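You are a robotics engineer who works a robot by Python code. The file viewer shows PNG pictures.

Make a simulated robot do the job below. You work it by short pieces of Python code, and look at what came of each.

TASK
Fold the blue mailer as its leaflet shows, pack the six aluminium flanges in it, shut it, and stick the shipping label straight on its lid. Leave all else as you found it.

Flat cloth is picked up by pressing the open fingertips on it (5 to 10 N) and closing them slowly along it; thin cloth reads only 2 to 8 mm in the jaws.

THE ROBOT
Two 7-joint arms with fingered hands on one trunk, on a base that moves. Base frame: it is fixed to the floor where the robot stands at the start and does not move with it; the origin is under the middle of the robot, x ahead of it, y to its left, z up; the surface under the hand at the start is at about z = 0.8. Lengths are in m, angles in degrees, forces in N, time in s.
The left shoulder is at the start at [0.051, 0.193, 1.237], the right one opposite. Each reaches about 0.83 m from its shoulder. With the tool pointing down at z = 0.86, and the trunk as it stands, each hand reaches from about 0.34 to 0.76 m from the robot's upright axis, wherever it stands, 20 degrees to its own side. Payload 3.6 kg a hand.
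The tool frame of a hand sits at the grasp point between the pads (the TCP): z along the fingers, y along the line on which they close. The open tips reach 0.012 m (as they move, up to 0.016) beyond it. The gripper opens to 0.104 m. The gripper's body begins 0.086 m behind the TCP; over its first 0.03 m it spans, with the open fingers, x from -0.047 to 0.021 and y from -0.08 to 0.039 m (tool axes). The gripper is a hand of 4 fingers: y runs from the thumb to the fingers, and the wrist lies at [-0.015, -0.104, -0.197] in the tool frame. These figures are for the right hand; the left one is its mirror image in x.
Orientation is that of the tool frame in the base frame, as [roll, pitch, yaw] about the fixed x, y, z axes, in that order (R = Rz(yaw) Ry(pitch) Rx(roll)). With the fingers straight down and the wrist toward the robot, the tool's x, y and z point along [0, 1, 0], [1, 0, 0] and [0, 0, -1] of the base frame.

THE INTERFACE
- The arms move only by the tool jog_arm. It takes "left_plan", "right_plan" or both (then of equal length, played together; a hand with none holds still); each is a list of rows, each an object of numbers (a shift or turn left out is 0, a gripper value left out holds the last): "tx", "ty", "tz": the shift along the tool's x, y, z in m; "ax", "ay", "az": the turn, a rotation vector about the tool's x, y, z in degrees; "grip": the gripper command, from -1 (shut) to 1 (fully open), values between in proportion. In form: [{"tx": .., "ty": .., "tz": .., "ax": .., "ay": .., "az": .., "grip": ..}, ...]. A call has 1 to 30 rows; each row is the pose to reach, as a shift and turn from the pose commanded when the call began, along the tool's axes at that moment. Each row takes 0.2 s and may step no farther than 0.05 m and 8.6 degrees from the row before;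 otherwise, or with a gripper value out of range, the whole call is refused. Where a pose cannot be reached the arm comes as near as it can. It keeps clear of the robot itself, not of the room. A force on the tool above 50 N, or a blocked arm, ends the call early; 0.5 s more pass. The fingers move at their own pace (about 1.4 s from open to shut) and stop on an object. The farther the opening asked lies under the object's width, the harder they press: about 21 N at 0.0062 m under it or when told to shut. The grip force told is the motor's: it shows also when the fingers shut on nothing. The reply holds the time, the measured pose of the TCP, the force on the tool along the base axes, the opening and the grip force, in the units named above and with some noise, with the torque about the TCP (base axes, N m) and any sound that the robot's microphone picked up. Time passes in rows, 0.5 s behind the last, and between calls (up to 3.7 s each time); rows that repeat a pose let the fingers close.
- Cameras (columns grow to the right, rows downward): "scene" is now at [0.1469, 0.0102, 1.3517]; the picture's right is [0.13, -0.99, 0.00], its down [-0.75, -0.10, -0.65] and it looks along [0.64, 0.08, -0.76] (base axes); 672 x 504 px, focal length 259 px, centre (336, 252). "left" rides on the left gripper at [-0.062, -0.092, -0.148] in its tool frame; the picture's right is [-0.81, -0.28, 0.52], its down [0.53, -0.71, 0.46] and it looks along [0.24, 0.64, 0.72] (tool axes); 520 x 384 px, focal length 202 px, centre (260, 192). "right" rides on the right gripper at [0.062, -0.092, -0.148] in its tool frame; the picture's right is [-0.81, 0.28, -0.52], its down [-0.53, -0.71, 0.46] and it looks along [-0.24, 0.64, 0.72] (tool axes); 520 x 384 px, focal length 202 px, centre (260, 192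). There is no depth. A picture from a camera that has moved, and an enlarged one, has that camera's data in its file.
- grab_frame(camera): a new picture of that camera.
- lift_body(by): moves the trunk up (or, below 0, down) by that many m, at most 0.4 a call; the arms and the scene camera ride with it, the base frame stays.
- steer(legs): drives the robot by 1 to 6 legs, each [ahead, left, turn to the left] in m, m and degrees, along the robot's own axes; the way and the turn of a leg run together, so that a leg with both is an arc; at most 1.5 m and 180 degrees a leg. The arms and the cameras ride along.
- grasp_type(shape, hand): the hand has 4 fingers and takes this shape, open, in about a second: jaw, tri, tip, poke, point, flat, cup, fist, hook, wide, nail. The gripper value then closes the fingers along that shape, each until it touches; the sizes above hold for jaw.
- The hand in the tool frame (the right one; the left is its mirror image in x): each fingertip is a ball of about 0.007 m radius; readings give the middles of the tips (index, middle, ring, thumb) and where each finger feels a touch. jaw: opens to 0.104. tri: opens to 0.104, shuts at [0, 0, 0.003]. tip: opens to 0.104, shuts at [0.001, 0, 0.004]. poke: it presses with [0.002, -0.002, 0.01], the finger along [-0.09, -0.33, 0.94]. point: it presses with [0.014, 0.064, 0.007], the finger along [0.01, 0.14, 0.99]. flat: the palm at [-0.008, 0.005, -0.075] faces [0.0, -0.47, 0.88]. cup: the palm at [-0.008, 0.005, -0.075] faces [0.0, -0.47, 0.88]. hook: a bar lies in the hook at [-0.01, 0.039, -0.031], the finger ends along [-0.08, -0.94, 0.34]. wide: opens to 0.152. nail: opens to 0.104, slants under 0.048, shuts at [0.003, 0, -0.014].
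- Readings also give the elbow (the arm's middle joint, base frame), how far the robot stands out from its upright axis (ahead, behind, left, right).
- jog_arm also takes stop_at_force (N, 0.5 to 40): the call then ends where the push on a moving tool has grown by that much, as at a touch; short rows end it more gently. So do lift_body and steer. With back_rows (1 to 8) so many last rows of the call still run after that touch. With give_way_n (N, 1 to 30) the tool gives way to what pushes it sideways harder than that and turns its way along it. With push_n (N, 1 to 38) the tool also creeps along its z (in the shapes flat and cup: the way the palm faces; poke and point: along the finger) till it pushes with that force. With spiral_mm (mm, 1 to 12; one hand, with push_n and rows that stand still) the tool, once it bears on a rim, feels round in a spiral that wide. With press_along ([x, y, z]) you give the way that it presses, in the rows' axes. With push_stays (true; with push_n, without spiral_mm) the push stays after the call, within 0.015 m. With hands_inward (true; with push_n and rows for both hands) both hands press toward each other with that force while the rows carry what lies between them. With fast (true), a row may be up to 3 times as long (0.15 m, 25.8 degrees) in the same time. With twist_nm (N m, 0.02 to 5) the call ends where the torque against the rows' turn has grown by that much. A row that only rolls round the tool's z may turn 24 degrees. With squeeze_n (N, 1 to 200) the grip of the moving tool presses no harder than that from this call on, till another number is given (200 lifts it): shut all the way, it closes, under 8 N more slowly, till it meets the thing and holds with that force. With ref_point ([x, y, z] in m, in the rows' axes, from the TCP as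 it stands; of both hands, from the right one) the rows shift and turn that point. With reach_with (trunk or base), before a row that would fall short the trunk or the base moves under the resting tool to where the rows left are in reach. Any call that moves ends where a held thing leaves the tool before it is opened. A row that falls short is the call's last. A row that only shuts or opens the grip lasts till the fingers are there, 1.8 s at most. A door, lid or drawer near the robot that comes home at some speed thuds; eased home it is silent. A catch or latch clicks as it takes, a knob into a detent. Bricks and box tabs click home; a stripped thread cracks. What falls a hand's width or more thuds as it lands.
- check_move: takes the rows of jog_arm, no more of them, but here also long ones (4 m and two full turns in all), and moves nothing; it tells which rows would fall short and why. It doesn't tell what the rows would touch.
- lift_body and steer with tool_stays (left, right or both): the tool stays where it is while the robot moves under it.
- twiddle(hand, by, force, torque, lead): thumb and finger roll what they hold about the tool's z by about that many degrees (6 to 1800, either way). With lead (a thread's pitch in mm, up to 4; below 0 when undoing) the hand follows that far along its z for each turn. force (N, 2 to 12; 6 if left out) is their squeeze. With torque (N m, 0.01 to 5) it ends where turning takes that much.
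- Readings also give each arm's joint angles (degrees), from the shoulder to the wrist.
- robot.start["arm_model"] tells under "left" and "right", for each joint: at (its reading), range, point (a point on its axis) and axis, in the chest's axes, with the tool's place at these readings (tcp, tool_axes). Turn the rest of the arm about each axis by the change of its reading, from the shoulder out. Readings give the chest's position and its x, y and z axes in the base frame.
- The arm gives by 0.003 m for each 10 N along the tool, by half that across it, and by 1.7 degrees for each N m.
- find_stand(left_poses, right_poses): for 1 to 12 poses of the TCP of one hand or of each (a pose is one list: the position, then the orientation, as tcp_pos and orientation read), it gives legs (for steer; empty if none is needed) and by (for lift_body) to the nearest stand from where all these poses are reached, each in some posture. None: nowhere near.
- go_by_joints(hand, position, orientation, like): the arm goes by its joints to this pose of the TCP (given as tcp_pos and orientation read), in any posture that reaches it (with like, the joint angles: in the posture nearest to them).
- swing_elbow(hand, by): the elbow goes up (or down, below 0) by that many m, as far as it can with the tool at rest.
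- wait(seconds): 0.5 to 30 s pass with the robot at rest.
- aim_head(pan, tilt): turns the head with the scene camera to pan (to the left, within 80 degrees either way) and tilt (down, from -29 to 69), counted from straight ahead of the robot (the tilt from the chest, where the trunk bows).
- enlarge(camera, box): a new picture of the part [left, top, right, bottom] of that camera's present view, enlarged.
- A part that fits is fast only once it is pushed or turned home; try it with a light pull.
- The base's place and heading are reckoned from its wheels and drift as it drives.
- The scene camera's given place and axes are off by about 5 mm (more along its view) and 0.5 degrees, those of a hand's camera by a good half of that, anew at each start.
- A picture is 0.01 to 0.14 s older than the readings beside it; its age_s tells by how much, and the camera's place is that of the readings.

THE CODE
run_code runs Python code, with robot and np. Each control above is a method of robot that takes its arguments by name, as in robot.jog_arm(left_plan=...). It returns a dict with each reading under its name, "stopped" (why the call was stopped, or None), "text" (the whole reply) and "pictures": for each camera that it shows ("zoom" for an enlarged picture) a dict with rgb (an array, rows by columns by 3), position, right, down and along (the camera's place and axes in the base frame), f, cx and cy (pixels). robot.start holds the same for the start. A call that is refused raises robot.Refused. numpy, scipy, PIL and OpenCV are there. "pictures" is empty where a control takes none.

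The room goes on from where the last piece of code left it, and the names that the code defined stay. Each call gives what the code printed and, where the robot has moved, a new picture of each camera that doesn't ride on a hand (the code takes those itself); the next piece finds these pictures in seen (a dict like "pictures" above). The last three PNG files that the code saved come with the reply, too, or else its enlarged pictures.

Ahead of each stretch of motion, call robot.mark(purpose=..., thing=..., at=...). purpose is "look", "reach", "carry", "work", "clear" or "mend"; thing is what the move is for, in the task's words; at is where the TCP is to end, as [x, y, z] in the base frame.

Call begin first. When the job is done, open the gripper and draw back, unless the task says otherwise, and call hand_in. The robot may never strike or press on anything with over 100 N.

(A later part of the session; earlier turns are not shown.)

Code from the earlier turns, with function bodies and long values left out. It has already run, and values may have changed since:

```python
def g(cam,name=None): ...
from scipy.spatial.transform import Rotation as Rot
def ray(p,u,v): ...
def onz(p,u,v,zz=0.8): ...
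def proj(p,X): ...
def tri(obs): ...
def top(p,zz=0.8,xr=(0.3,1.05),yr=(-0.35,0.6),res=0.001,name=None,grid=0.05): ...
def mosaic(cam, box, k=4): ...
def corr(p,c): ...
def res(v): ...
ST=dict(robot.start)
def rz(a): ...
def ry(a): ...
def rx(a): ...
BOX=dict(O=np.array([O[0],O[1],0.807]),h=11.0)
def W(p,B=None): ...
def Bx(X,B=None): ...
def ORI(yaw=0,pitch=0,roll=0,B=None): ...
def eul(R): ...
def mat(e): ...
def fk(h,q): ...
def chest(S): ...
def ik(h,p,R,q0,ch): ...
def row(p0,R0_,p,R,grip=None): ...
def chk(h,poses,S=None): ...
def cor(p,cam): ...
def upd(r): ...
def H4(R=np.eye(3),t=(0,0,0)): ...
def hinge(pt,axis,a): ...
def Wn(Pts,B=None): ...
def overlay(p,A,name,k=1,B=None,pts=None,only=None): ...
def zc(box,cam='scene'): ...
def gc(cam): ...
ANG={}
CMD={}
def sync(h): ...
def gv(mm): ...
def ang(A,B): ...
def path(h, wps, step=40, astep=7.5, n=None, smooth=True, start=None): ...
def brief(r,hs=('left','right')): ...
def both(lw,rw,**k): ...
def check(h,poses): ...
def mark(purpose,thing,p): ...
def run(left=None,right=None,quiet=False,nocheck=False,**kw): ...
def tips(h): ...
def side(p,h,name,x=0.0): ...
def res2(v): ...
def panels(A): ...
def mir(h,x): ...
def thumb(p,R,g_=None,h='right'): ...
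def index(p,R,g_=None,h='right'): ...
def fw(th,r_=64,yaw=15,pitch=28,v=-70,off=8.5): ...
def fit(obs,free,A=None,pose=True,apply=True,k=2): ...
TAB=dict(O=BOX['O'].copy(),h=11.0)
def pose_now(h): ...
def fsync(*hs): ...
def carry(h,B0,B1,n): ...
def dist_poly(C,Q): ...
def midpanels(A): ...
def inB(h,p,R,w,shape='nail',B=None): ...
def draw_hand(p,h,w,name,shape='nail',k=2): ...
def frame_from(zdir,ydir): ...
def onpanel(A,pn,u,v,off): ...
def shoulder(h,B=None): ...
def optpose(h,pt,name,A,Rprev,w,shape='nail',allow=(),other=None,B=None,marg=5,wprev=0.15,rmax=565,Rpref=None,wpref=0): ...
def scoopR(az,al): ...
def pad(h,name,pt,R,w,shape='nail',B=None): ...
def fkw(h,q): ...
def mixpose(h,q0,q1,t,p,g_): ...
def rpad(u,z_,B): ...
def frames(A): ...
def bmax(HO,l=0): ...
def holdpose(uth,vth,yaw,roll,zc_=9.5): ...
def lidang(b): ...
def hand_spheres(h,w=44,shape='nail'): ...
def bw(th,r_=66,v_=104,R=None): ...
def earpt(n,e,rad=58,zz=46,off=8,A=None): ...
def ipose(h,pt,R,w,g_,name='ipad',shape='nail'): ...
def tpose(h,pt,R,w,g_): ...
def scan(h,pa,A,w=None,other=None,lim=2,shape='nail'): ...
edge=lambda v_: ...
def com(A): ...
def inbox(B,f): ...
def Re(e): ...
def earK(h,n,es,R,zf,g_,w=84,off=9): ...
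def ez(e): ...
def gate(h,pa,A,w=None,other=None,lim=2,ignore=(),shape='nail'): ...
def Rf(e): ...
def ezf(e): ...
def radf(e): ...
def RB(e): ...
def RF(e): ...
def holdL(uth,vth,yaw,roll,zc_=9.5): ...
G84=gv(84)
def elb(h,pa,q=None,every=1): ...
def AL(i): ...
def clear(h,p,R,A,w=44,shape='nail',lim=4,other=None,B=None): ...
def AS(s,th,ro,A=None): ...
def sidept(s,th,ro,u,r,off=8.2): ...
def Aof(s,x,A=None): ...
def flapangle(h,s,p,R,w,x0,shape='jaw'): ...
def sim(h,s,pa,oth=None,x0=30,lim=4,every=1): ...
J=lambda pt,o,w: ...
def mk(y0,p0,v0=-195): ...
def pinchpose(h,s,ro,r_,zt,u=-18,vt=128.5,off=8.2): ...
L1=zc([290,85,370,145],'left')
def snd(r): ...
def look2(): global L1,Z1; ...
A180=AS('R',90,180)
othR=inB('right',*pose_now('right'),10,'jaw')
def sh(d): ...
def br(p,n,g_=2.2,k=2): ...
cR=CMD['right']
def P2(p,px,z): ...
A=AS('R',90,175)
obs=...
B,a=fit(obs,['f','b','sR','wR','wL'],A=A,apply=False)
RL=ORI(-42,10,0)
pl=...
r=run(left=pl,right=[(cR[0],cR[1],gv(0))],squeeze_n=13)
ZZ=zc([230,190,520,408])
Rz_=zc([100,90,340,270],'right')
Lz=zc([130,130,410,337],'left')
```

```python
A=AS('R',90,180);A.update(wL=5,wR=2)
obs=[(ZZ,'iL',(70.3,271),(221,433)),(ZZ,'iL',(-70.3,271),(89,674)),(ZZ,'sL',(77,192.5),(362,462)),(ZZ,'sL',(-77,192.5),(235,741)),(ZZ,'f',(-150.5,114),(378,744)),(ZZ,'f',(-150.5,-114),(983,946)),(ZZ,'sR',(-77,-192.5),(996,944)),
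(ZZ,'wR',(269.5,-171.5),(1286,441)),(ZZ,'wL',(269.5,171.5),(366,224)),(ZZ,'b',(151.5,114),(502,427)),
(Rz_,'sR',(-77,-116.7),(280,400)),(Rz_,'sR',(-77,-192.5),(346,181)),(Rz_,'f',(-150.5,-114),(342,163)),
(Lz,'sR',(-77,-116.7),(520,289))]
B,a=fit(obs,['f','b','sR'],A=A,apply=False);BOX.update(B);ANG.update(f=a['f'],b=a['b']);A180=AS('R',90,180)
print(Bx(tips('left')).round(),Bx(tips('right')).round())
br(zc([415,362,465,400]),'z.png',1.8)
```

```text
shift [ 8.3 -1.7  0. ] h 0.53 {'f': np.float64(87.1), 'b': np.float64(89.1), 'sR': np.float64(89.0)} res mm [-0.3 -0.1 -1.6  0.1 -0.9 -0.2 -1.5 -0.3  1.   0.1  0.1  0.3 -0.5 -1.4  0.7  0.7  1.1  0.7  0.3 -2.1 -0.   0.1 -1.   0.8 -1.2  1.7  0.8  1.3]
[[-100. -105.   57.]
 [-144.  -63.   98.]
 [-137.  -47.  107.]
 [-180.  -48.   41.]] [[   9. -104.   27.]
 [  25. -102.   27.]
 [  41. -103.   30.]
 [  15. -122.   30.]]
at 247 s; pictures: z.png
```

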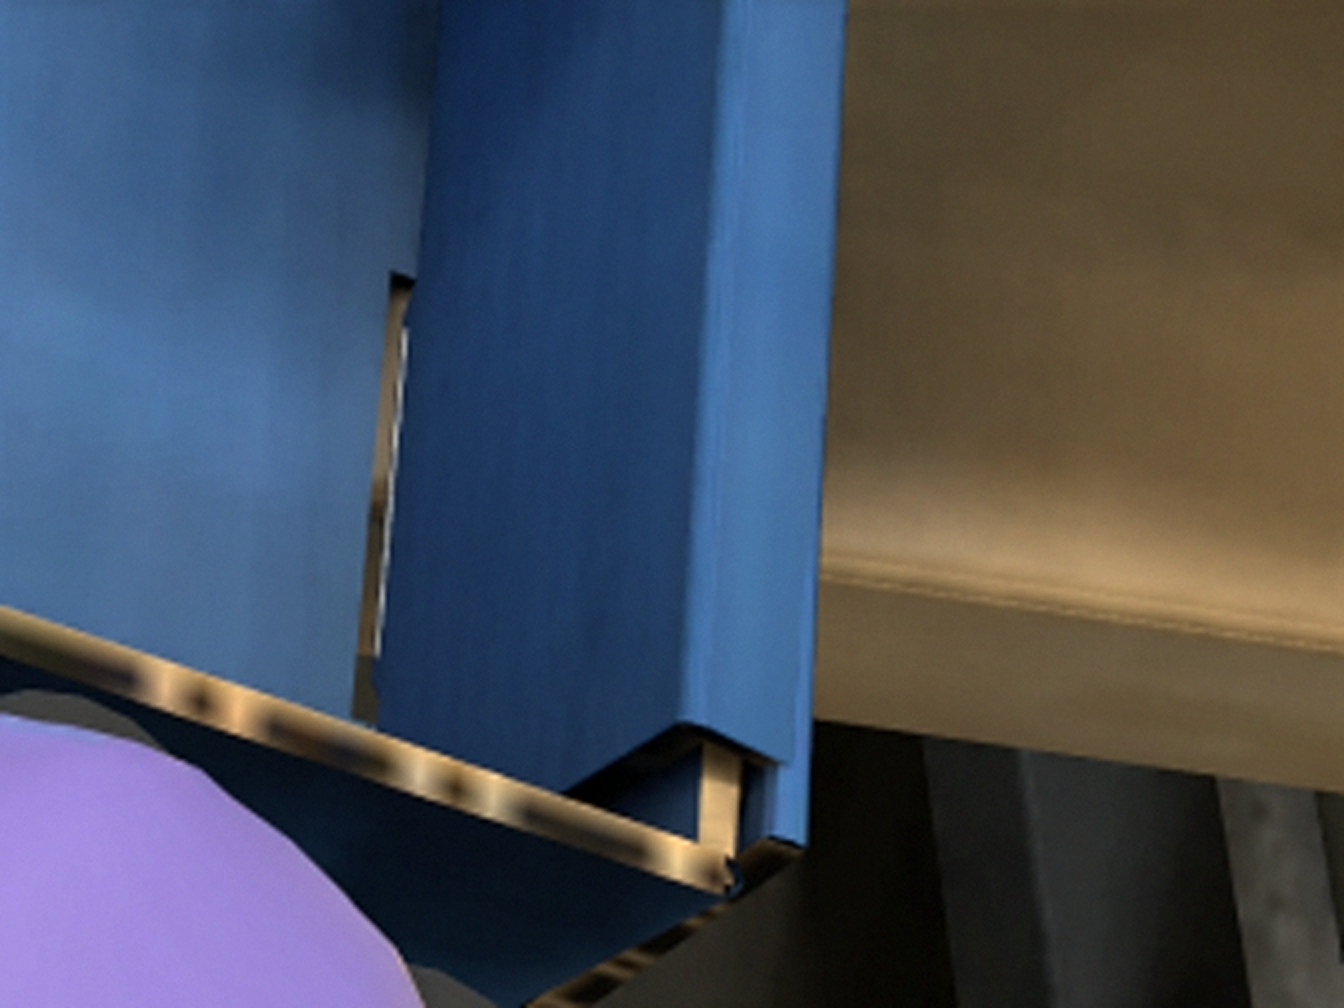

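```python
fsync('left');c0,R_=CMD['left'];t0=Bx(tips('left')[0])
pl=[(sh((u-t0[0],-103-t0[1],60-t0[2])),R_,G84) for u in(-93,-89,-86,-84,-82)]
mark('mend','blue mailer front wall',pl[-1][0])
r=run(left=pl,stop_at_force=7);snd(r)
print(Bx(tips('left')).round(1),Bx(tips('right')).round(1),ST['right_contact_force'])
br(zc([415,362,465,400]),'z.png',1.8);br(zc([160,100,280,190],'right'),'r.png')
```

```text
> left joints allow a turn about the tool's z of: [270.0, -10.0]
  > stops so far: 1
left B [-122.1  -75.3   57.2] F [-2.7  0.1  0.9] w 0.0866 gf 0.2 err [-0.1 -0.5  0.3] 0.2 elb [-342.  262.  131.] {'touch': [[0.0038, 0.052, 0.0103], None, None, None]}
SOUND: []
[[ -85.3 -103.3   60.3]
 [-126.7  -61.1  102.7]
 [-120.2  -45.3  111.3]
 [-162.3  -45.7   45.9]] [[  11.9 -103.9   26.6]
 [  28.1 -102.4   26.7]
 [  44.6 -103.1   30.3]
 [  19.5 -122.6   28.5]] [2.5, -0.4, -1.2]
at 249 s; pictures: scene, z.png, r.png
```

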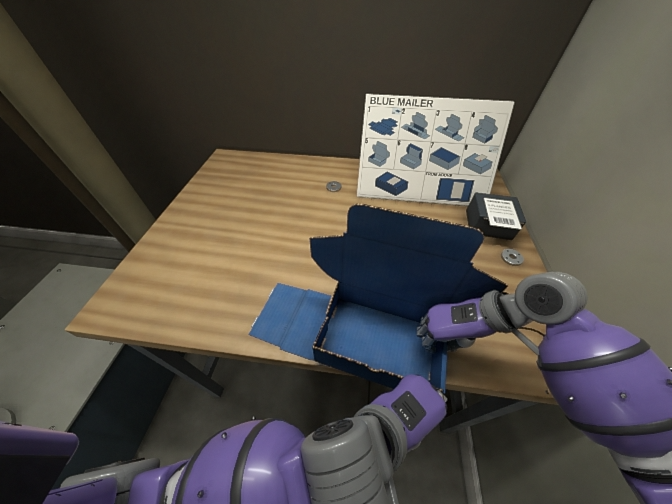

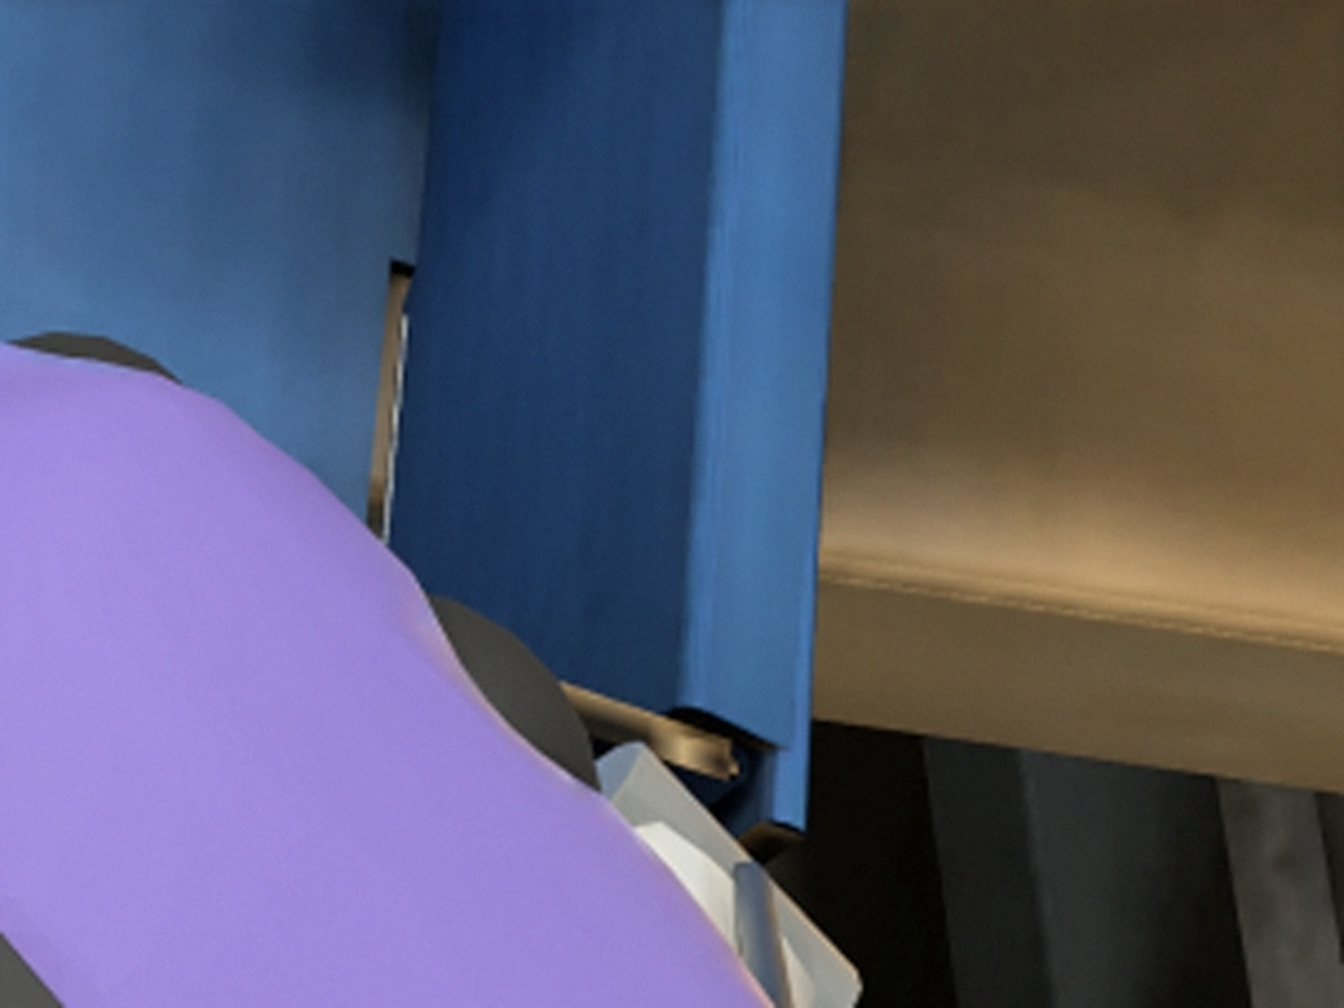

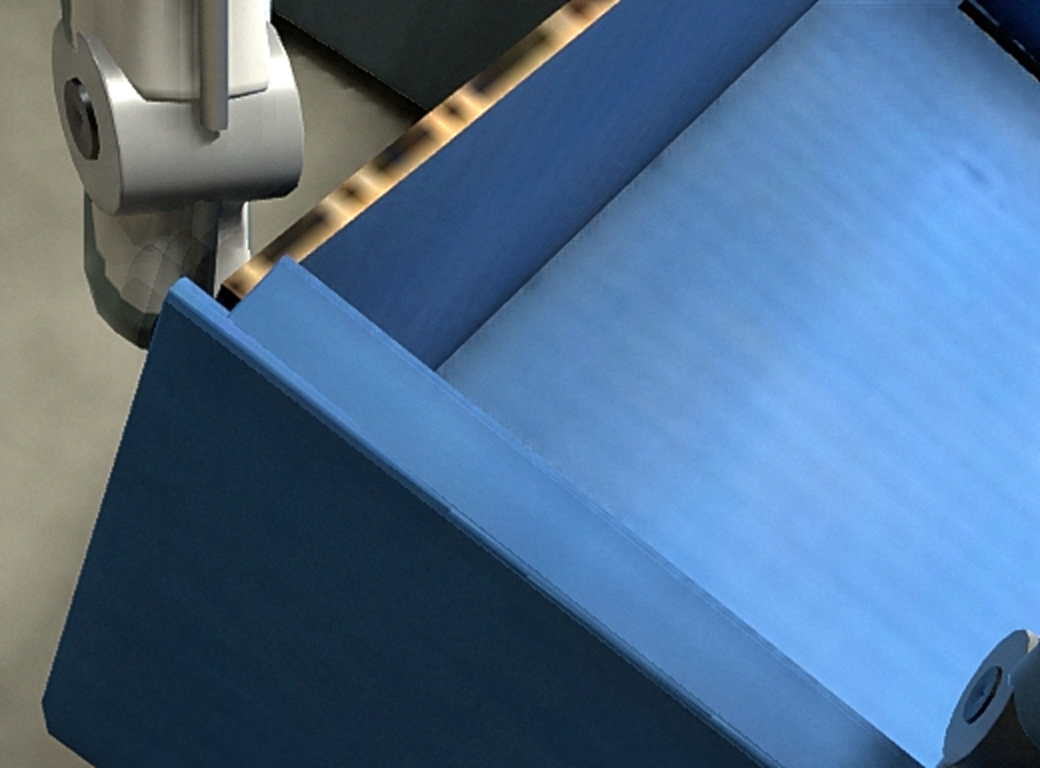

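```python
fsync('right');c0,R_=CMD['right']
def pit(R,d): return R@Rot.from_euler('x',d,degrees=True).as_matrix()
# sign test: fingers (tool +y) must go down
s_=1 if (pit(R_,5)[:,1][2]<R_[:,1][2]) else -1
pa=[(sh((0,0,-1)),pit(R_,s_*4),gv(0)),(sh((0,0,-2.5)),pit(R_,s_*8),gv(0)),(sh((0,0,-4)),pit(R_,s_*11),gv(0))]
mark('mend','blue mailer right inner wall tabs',pa[-1][0])
r=run(right=pa,stop_at_force=18);snd(r)
print(Bx(tips('right')).round(1),ST['left_contact_force'])
br(zc([415,362,465,400]),'z.png',1.8);br(zc([140,100,260,190],'right'),'r.png')
```

```text
> right joints allow a turn about the tool's z of: [80.0, -180.0]
  > stops so far: 1
right B [  15.7 -112.9   29.5] F [2.1 1.6 5.2] w 0.0096 gf 12.8 err [-0.2  1.1  2.7] 0.7 elb [-180. -345.  176.] {'touch': [[0.006, 0.0066, 0.0038], [-0.0095, 0.0038, 0.0043], [-0.0276, 0.0007, 0.0009], [-0.0006, -0.0048, 0.0014]]}
SOUND: []
[[   9.9 -104.4   24. ]
 [  26.2 -104.2   24.7]
 [  42.3 -103.1   28.4]
 [  17.  -123.3   29.6]] [-4.3, 0.2, 0.7]
at 250 s; pictures: scene, z.png, r.png
```

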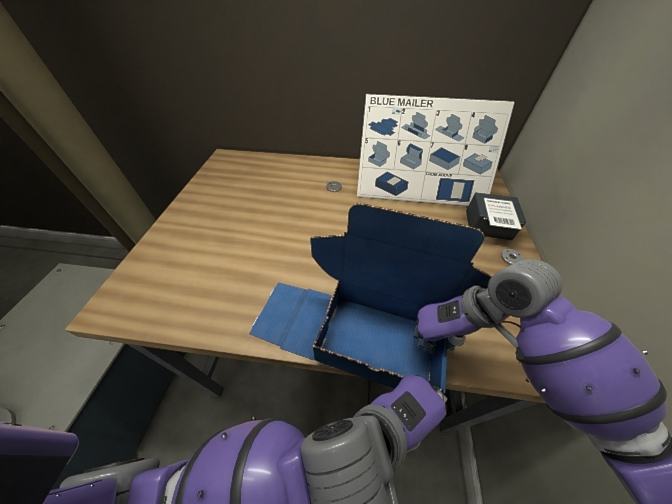

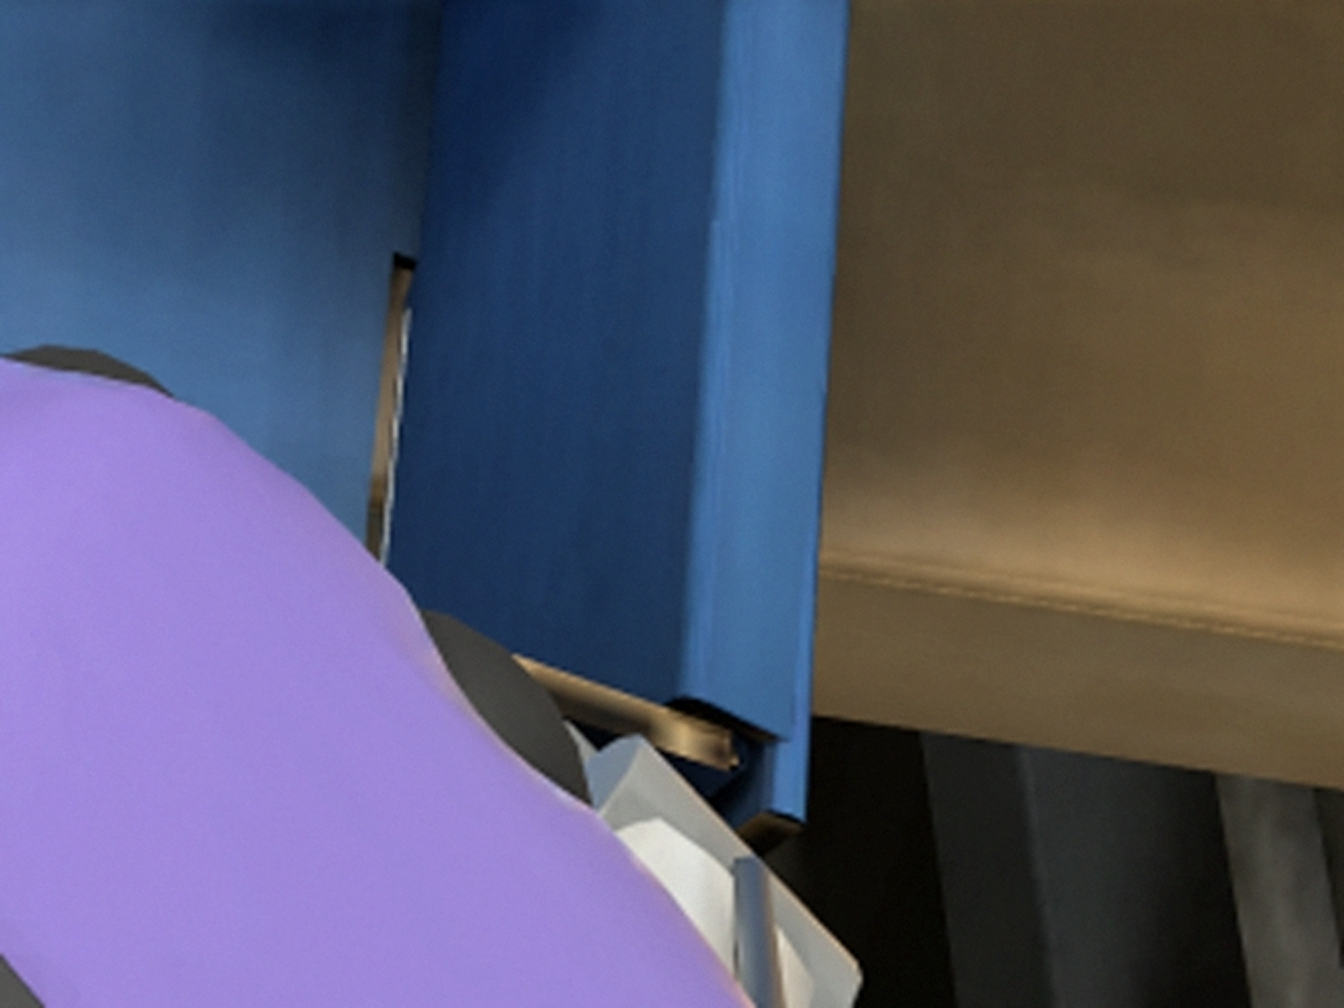

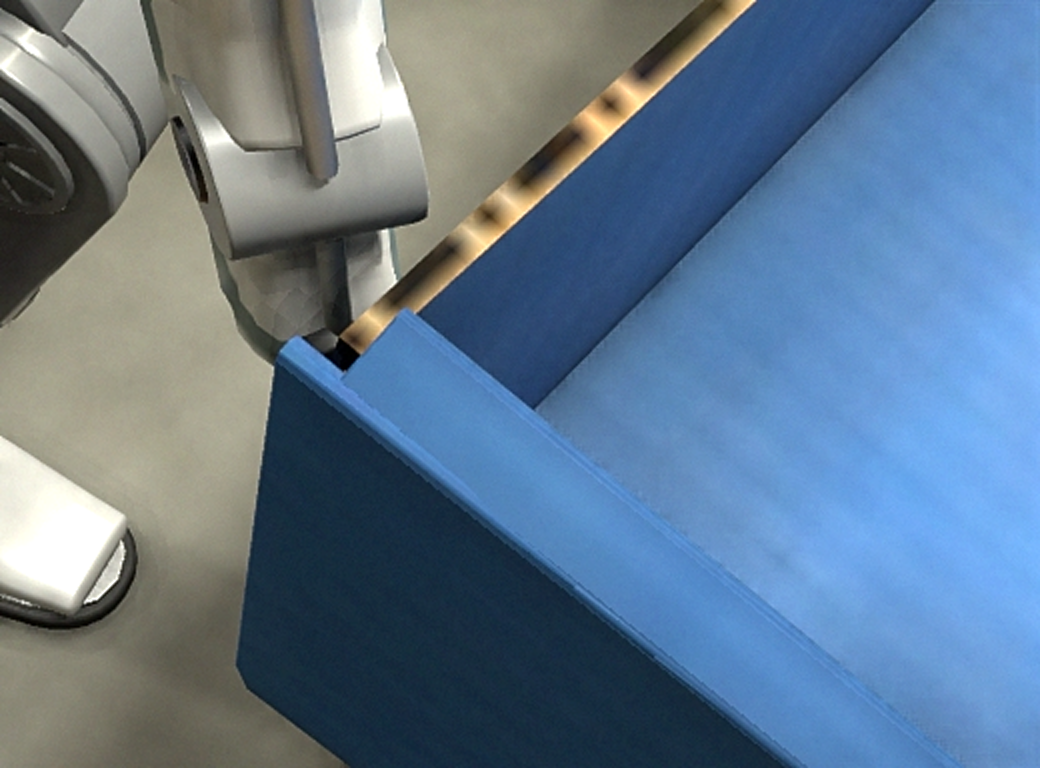

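```python
Bold=dict(O=np.array([0.4231,0.1163,0.803]),h=6.73)
Zq=zc([425,375,465,405])
for nm,px,z_ in(('slot near',(194,250),0),('slot near front corner',(197,420),0),('stripe',(218,250),1.5),('tab face',(224,375),0.5),('inner bottom edge',(229,440),3.5),('outer wall bottom inner',(362,835),0),('outer wall bottom outer',(412,838),-1.2),('front wall bottom end',(350,846),-1.2),('ear top in',(672,500),71.5),('ear top out',(718,500),71.5),('outer top in',(755,553),75),('outer top out',(803,557),75),('inner top face',(638,430),76.5)):
    print(nm,Bx(onz(Zq,px[0]/2,px[1]/2,0.803+z_/1000),Bold).round(2))
```

```text
slot near [ -46.63 -108.13    0.  ]
slot near front corner [ -56.27 -108.09    0.  ]
stripe [ -46.78 -109.14    1.5 ]
tab face [ -53.54 -109.6     0.5 ]
inner bottom edge [ -57.99 -108.96    3.5 ]
outer wall bottom inner [ -76.95 -117.03    0.  ]
outer wall bottom outer [ -76.21 -120.25   -1.2 ]
front wall bottom end [ -77.38 -116.67   -1.2 ]
ear top in [ -75.49 -112.36   71.5 ]
ear top out [ -75.   -114.71   71.5 ]
outer top in [ -78.17 -115.25   75.  ]
outer top out [ -77.86 -117.67   75.  ]
inner top face [ -73.9  -109.18   76.5 ]
at 250 s; pictures: 644_zoom.png
```

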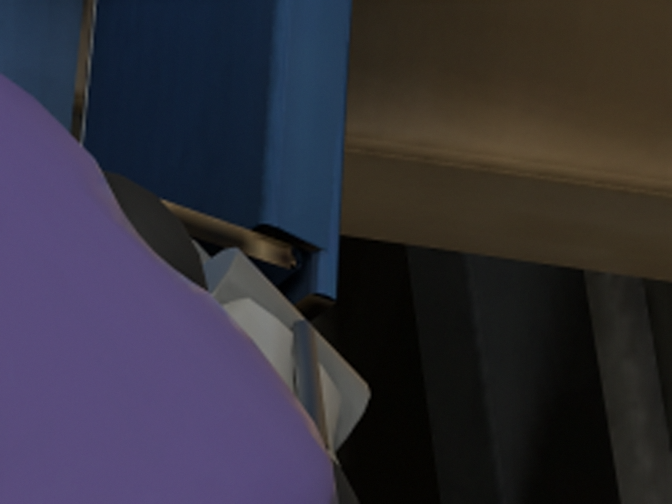

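```python
fsync('left');c0,RLc=CMD['left']
pl=[(sh((-3,0,0)),RLc,G84),(sh((-8,0,0)),RLc,G84),(sh((-12,0,2)),RLc,G84)]
Rp=ORI(92,-2,0)
pr=[(W((15,-113,30)),ORI(94,-9,0),gv(17)),(W((13,-113.5,23)),Rp,gv(18)),(W((11,-113.5,15)),Rp,gv(18)),(W((11,-113.5,14.5)),Rp,gv(0)),(W((11,-113.5,14.5)),Rp,gv(0)),(W((11,-113.5,14.5)),Rp,gv(0))]
print(clear('right',pr[-1][0],Rp,A180,10,'jaw',lim=6))
mark('mend','blue mailer right inner wall tabs',pr[-1][0])
r=run(left=pl,right=pr,squeeze_n=200,stop_at_force=12);snd(r)
print(Bx(tips('right')).round(1),ST['left_contact_force'])
br(zc([415,362,465,400]),'z.png',1.8);br(zc([140,120,280,225],'right'),'r.png')
```

```text
{'midpad/base': 4, 'ipad/base': 3, 'idist/eBR': 3, 'ipad/eBR': -2, 'imid/eBR': 3, 'ringpad/eBR': 3, 'mid/eBR': 5, 'midpad/eBR': 0, 'tdist/sR': 3, 'tprox/sR': 4, 'tpad/sR': 1, 'idist/iR': 6, 'ipad/iR': 1, 'imid/iR': 6, 'ringpad/iR': 2, 'midpad/iR': 2, 'ipad/table': 6}
  > left joints allow a turn about the tool's z of: [270.0, 0.0]
  > right joints allow a turn about the tool's z of: [80.0, -200.0]
  > stops so far: 1
left B [-133.   -74.6   56.4] F [-1.4  0.7  0.7] w 0.0869 gf 0.1 err [ 2.2  0.5 -1.9] 0.3 elb [-350.  259.  131.] {'mean force': [-0.45, 0.29, 0.36]}
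right B [  11.1 -112.6   15.7] F [-0.3  0.8 -0.2] w 0.0074 gf 21.2 err [0.1 0.9 1.2] 0.2 elb [-218. -355.  174.] {'mean force': [-0.43, -0.31, 0.08], 'touch': [[0.0056, 0.0068, 0.0032], [-0.0113, 0.0051, 0.0037], [-0.0269, 0.0026, 0.0001], [0.0001, -0.0034, 0.0017]]}
SOUND: []
[[   5.  -103.4   11.8]
 [  21.6 -103.1   11.4]
 [  38.  -103.6   15.9]
 [  10.2 -122.3   14.1]] [-1.4, 0.7, 0.7]
at 252 s; pictures: scene, z.png, r.png
```

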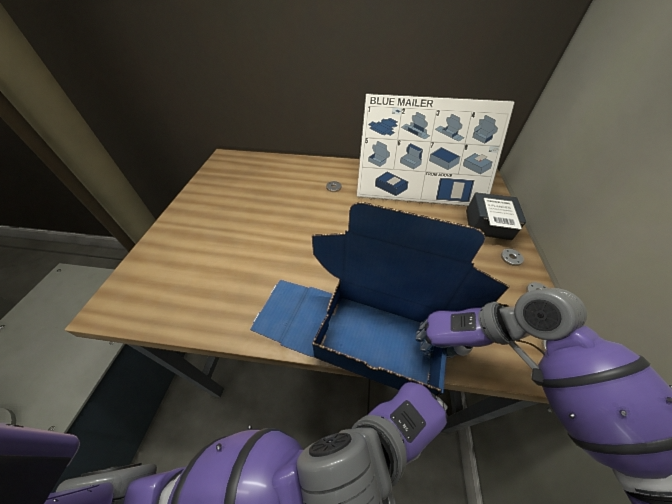

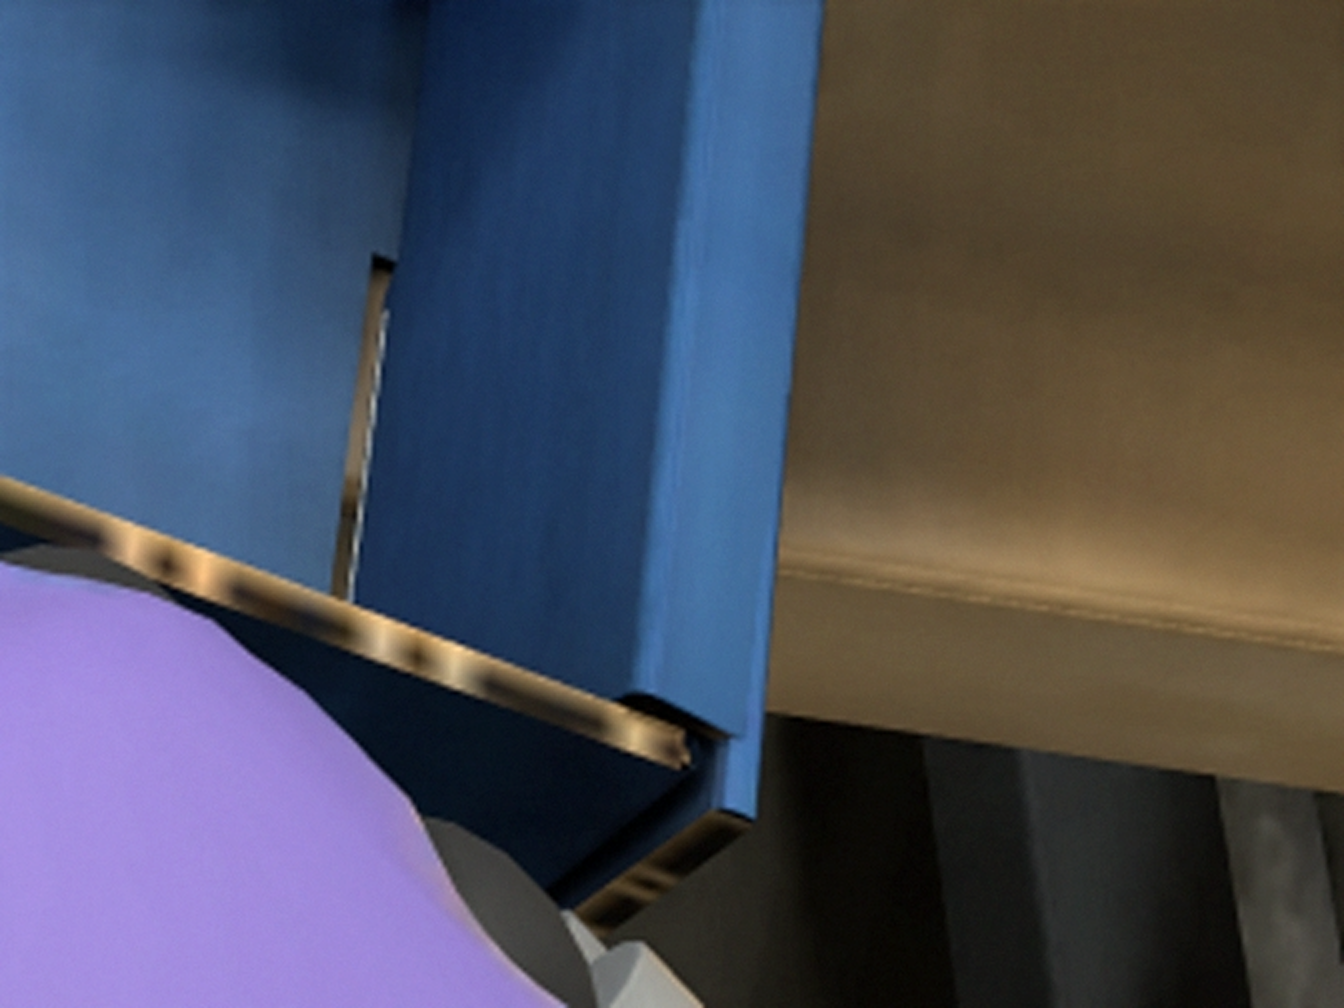

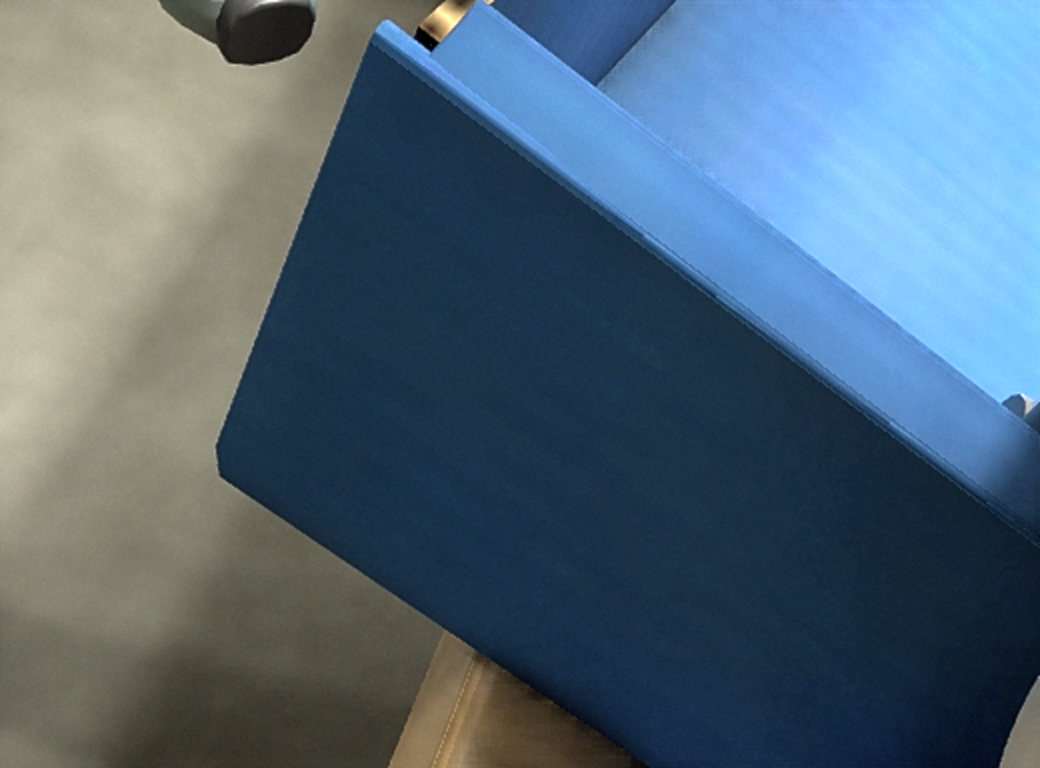

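```python
ZZ=zc([230,190,520,408])
X=onz(Zq:=zc([415,362,465,400]),638/2,694/2,0.803+.0765);print('strip inner front',Bx(X).round(1), Bx(onz(Zq,695/2,0,0.803+.0765)).round(1))
fsync('left');RL=ORI(-42,0,0)
ANG['f']=92;A180=AS('R',90,180)
othR=inB('right',*pose_now('right'),8,'jaw')
pl=path('left',[ipose('left',(-98,-102,80),ORI(-40,7,0),84,G84),ipose('left',(-78,-104,96),ORI(-42,3,0),84,G84),ipose('left',(-45,-107,96),RL,84,G84),ipose('left',(-33,-107.5,89),RL,84,G84)],step=18)
gate('left',pl,A180,84,other=othR,lim=2)
mark('mend','blue mailer right roll strip',pl[-1][0])
r=run(left=pl,right=[(CMD['right'][0],CMD['right'][1],gv(0))],squeeze_n=7);snd(r)
print(Bx(tips('left')).round(1),Bx(tips('right')).round(1))
br(zc([235,180,305,232],'left'),'l.png',3);br(zc([150,90,290,195],'right'),'r.png')
```

```text
strip inner front [ -73.1 -107.8   76.5] [ -28.9 -108.6   76.5]
Traceback (most recent call last):
  File "code135", line 7, in <module>
    gate('left',pl,A180,84,other=othR,lim=2)
    ~~~~^^^^^^^^^^^^^^^^^^^^^^^^^^^^^^^^^^^^
  File "code71", line 7, in gate
    if bad: raise RuntimeError(str(bad))
            ^^^^^^^^^^^^^^^^^^^^^^^^^^^^
RuntimeError: [(5, {'idist/other palm': 11})]
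at 252 s; pictures: 652_zoom.png, 653_zoom.png
```

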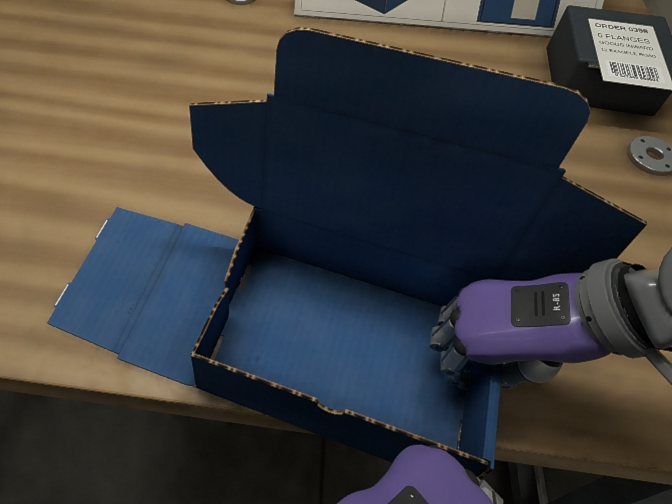

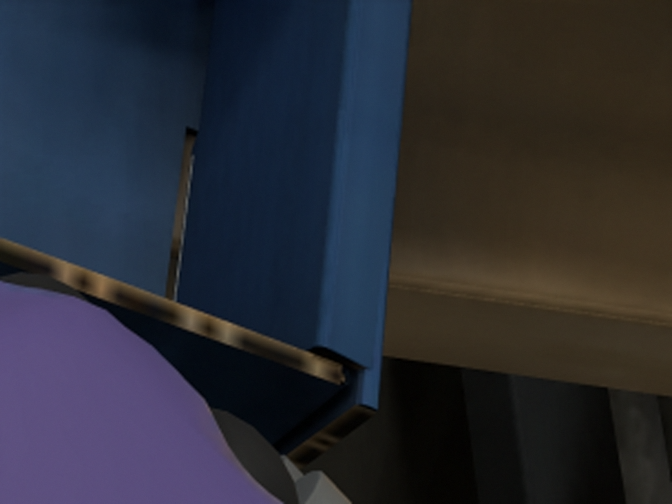

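```python
mark('mend','blue mailer right roll strip',pl[-1][0])
r=run(left=pl,right=[(CMD['right'][0],CMD['right'][1],gv(0))],squeeze_n=7);snd(r)
fsync('left');c0,R_=CMD['left'];t0=Bx(tips('left')[0]);print(t0.round(1))
r=run(left=[(sh((-33-t0[0],-108-t0[1],85-t0[2])),R_,G84)]+[(sh((-33-t0[0],-108-t0[1],83-t0[2])),R_,G84)]*5,push_n=22,push_stays=True);snd(r)
print(Bx(tips('left')).round(1),Bx(tips('right')).round(1))
br(zc([235,180,305,232],'left'),'l.png',3);br(zc([150,90,290,195],'right'),'r.png')
```

```text
> left joints allow a turn about the tool's z of: [230.0, -50.0]
  > right joints allow a turn about the tool's z of: [70.0, -170.0]
  > stops so far: 1
left B [-68.8 -72.9  92.7] F [ 0.9 -0.   0.2] w 0.0869 gf 0.0 err [-0.2  1.2 -0.3] 0.3 elb [-255.  224.  136.] {}
right B [  11.2 -112.6   15.7] F [-0.1  0.   0.2] w 0.0083 gf 6.7 err [0.2 0.9 1.2] 0.2 elb [-218. -355.  174.] {'touch': [[0.0063, 0.0062, 0.0035], [-0.0115, 0.0051, 0.0044], [-0.0273, 0.002, 0.0001], [0.0001, -0.005, 0.0021]]}
SOUND: []
[ -32.5 -105.8   89.3]
  > left joints allow a turn about the tool's z of: [210.0, -40.0]
  > stops so far: 1
left B [-70.6 -76.8  83.5] F [-5.3  2.5 19.4] w 0.0857 gf 0.0 err [-0.9  0.5  5.9] 0.0 elb [-265.  233.  133.] {'mean force': [-5.6, 2.51, 19.88], 'touch': [[0.002, 0.0565, 0.0104], None, None, None]}
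SOUND: []
[[ -32.7 -111.6   82.1]
 [ -69.2  -66.   130.1]
 [ -60.3  -51.7  139.1]
 [-108.1  -42.4   78.5]] [[   4.3 -102.    12.9]
 [  21.1 -103.5   11.4]
 [  38.3 -104.6   15.5]
 [  11.  -124.5   13.1]]
at 255 s; pictures: scene, l.png, r.png
```

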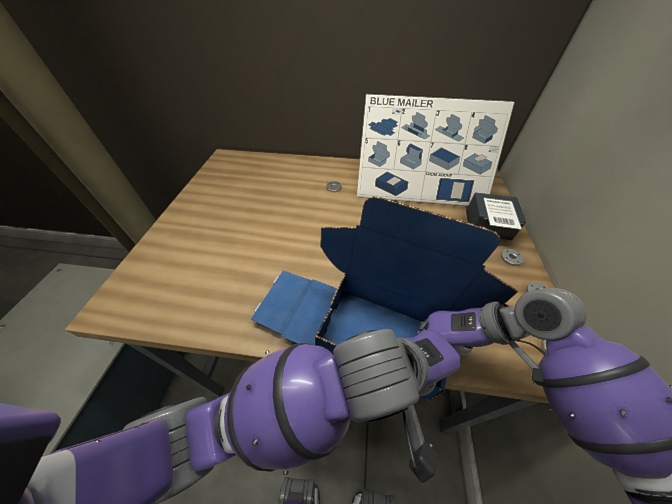

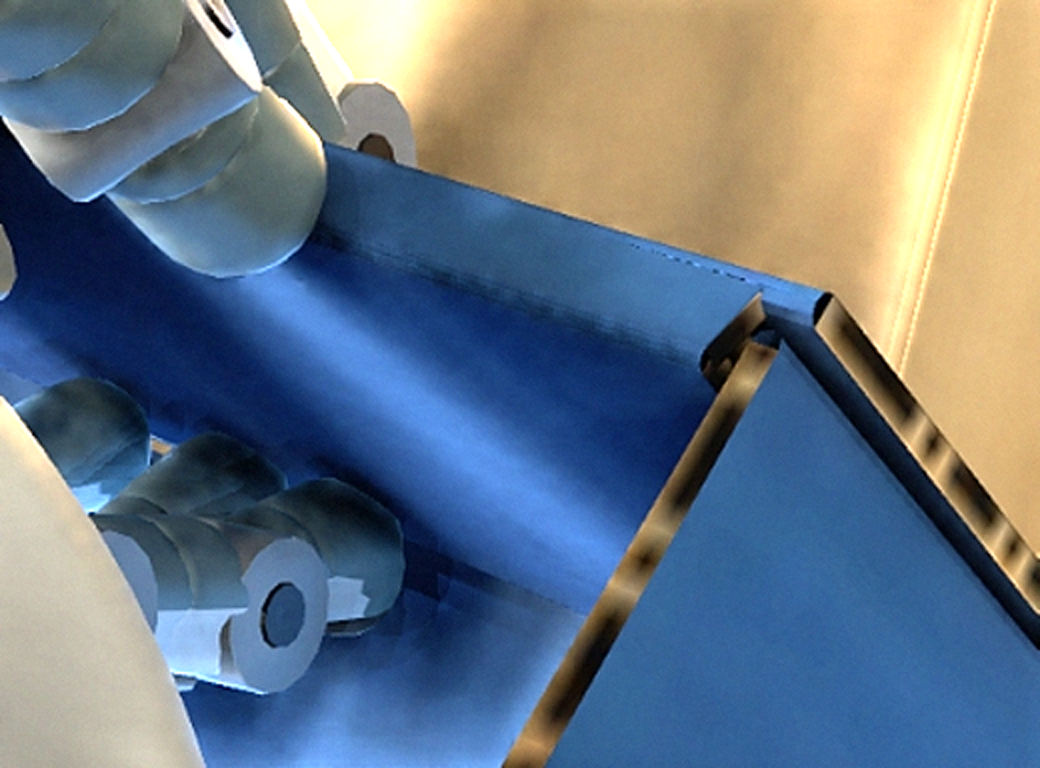

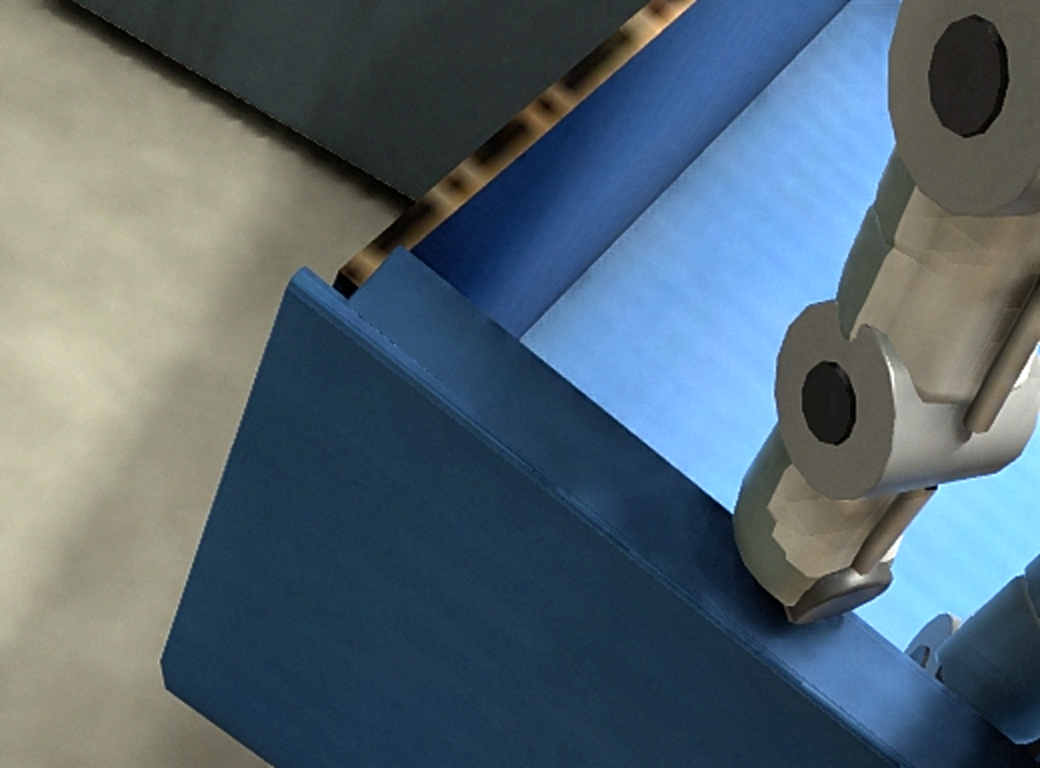

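```python
def onv(p,px,v,B):
    o,d=ray(p,px[0]/2,px[1]/2);o=Bx(o,B);d=d@rz(B['h']);return o+d*(v-o[1])/d[1]
e1=Bx(onz(L1,627/2,260/2,0.803),Bold);e2=Bx(onz(L1,878/2,195/2,0.803),Bold);print(e1.round(2),e2.round(2))
for nm,px,dv in(('stripe a',(662,236),1.0),('stripe b',(870,181),1.0),('wall bottom edge',(630,236),1.1),('wall bottom edge',(460,283),1.1)):
    print(nm,[onv(L1,px,(e1[1]+e2[1])/2-dv-dd,Bold).round(2) for dd in(-.3,0,.3)])
z=zc([230,170,530,395]);overlay(z,A180,'z.png',k=2)
```

```text
[ -24.84 -109.52    0.  ] [ -53.07 -109.08    0.  ]
stripe a [array([ -29.54, -110.  ,    1.69]), array([ -29.4 , -110.3 ,    1.43]), array([ -29.27, -110.6 ,    1.17])]
stripe b [array([ -52.43, -110.  ,    1.37]), array([ -52.33, -110.3 ,    1.11]), array([ -52.24, -110.6 ,    0.85])]
wall bottom edge [array([ -26.07, -110.1 ,    2.88]), array([ -25.92, -110.4 ,    2.62]), array([ -25.78, -110.7 ,    2.37])]
wall bottom edge [array([  -4.04, -110.1 ,    2.95]), array([  -3.86, -110.4 ,    2.7 ]), array([  -3.68, -110.7 ,    2.44])]
at 255 s; pictures: z.png
```

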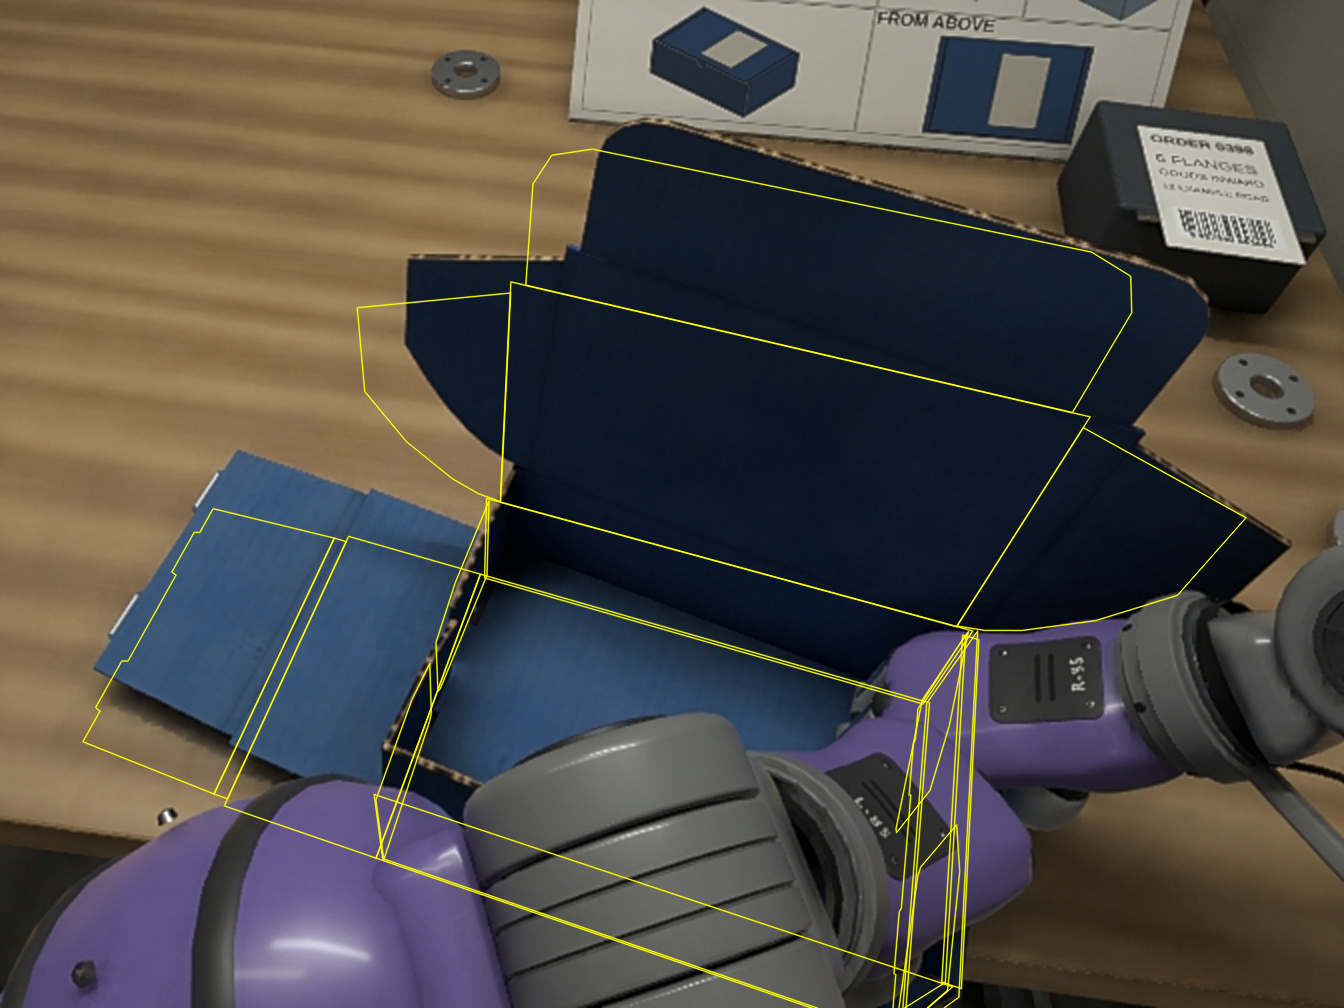

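```python
r=run(right=[(CMD['right'][0],CMD['right'][1],gv(0))]*4,squeeze_n=200);snd(r)
print(Bx(tips('left')).round(1),Bx(tips('right')).round(1),ST['left_contact_force'])
br(zc([235,180,305,232],'left'),'l.png',3);br(zc([150,90,290,195],'right'),'r.png');br(zc([238,203,258,218],'left'),'l0.png',3)
```

```text
> right joints allow a turn about the tool's z of: [80.0, -180.0]
  > stops so far: 1
right B [  10.7 -113.1   15.6] F [ 3.7 -3.  -0.4] w 0.0055 gf 21.6 err [-0.3  0.4  1.1] 0.3 elb [-218. -355.  174.] {'mean force': [2.14, -2.02, -0.02], 'touch': [[0.0058, 0.005, 0.0036], [-0.0095, 0.0029, 0.0032], [-0.026, 0.0006, -0.0007], [-0.0009, -0.0054, 0.0026]]}
SOUND: []
[[ -34.  -110.1   82.9]
 [ -69.1  -66.7  131.2]
 [ -60.2  -52.4  140.2]
 [-107.9  -43.2   79.4]] [[   4.7 -104.2   12. ]
 [  21.5 -104.7   11.7]
 [  37.6 -105.3   16.2]
 [  10.8 -123.1   11.8]] [-6.2, 2.7, 22.3]
at 257 s; pictures: scene, l.png, r.png, l0.png
```

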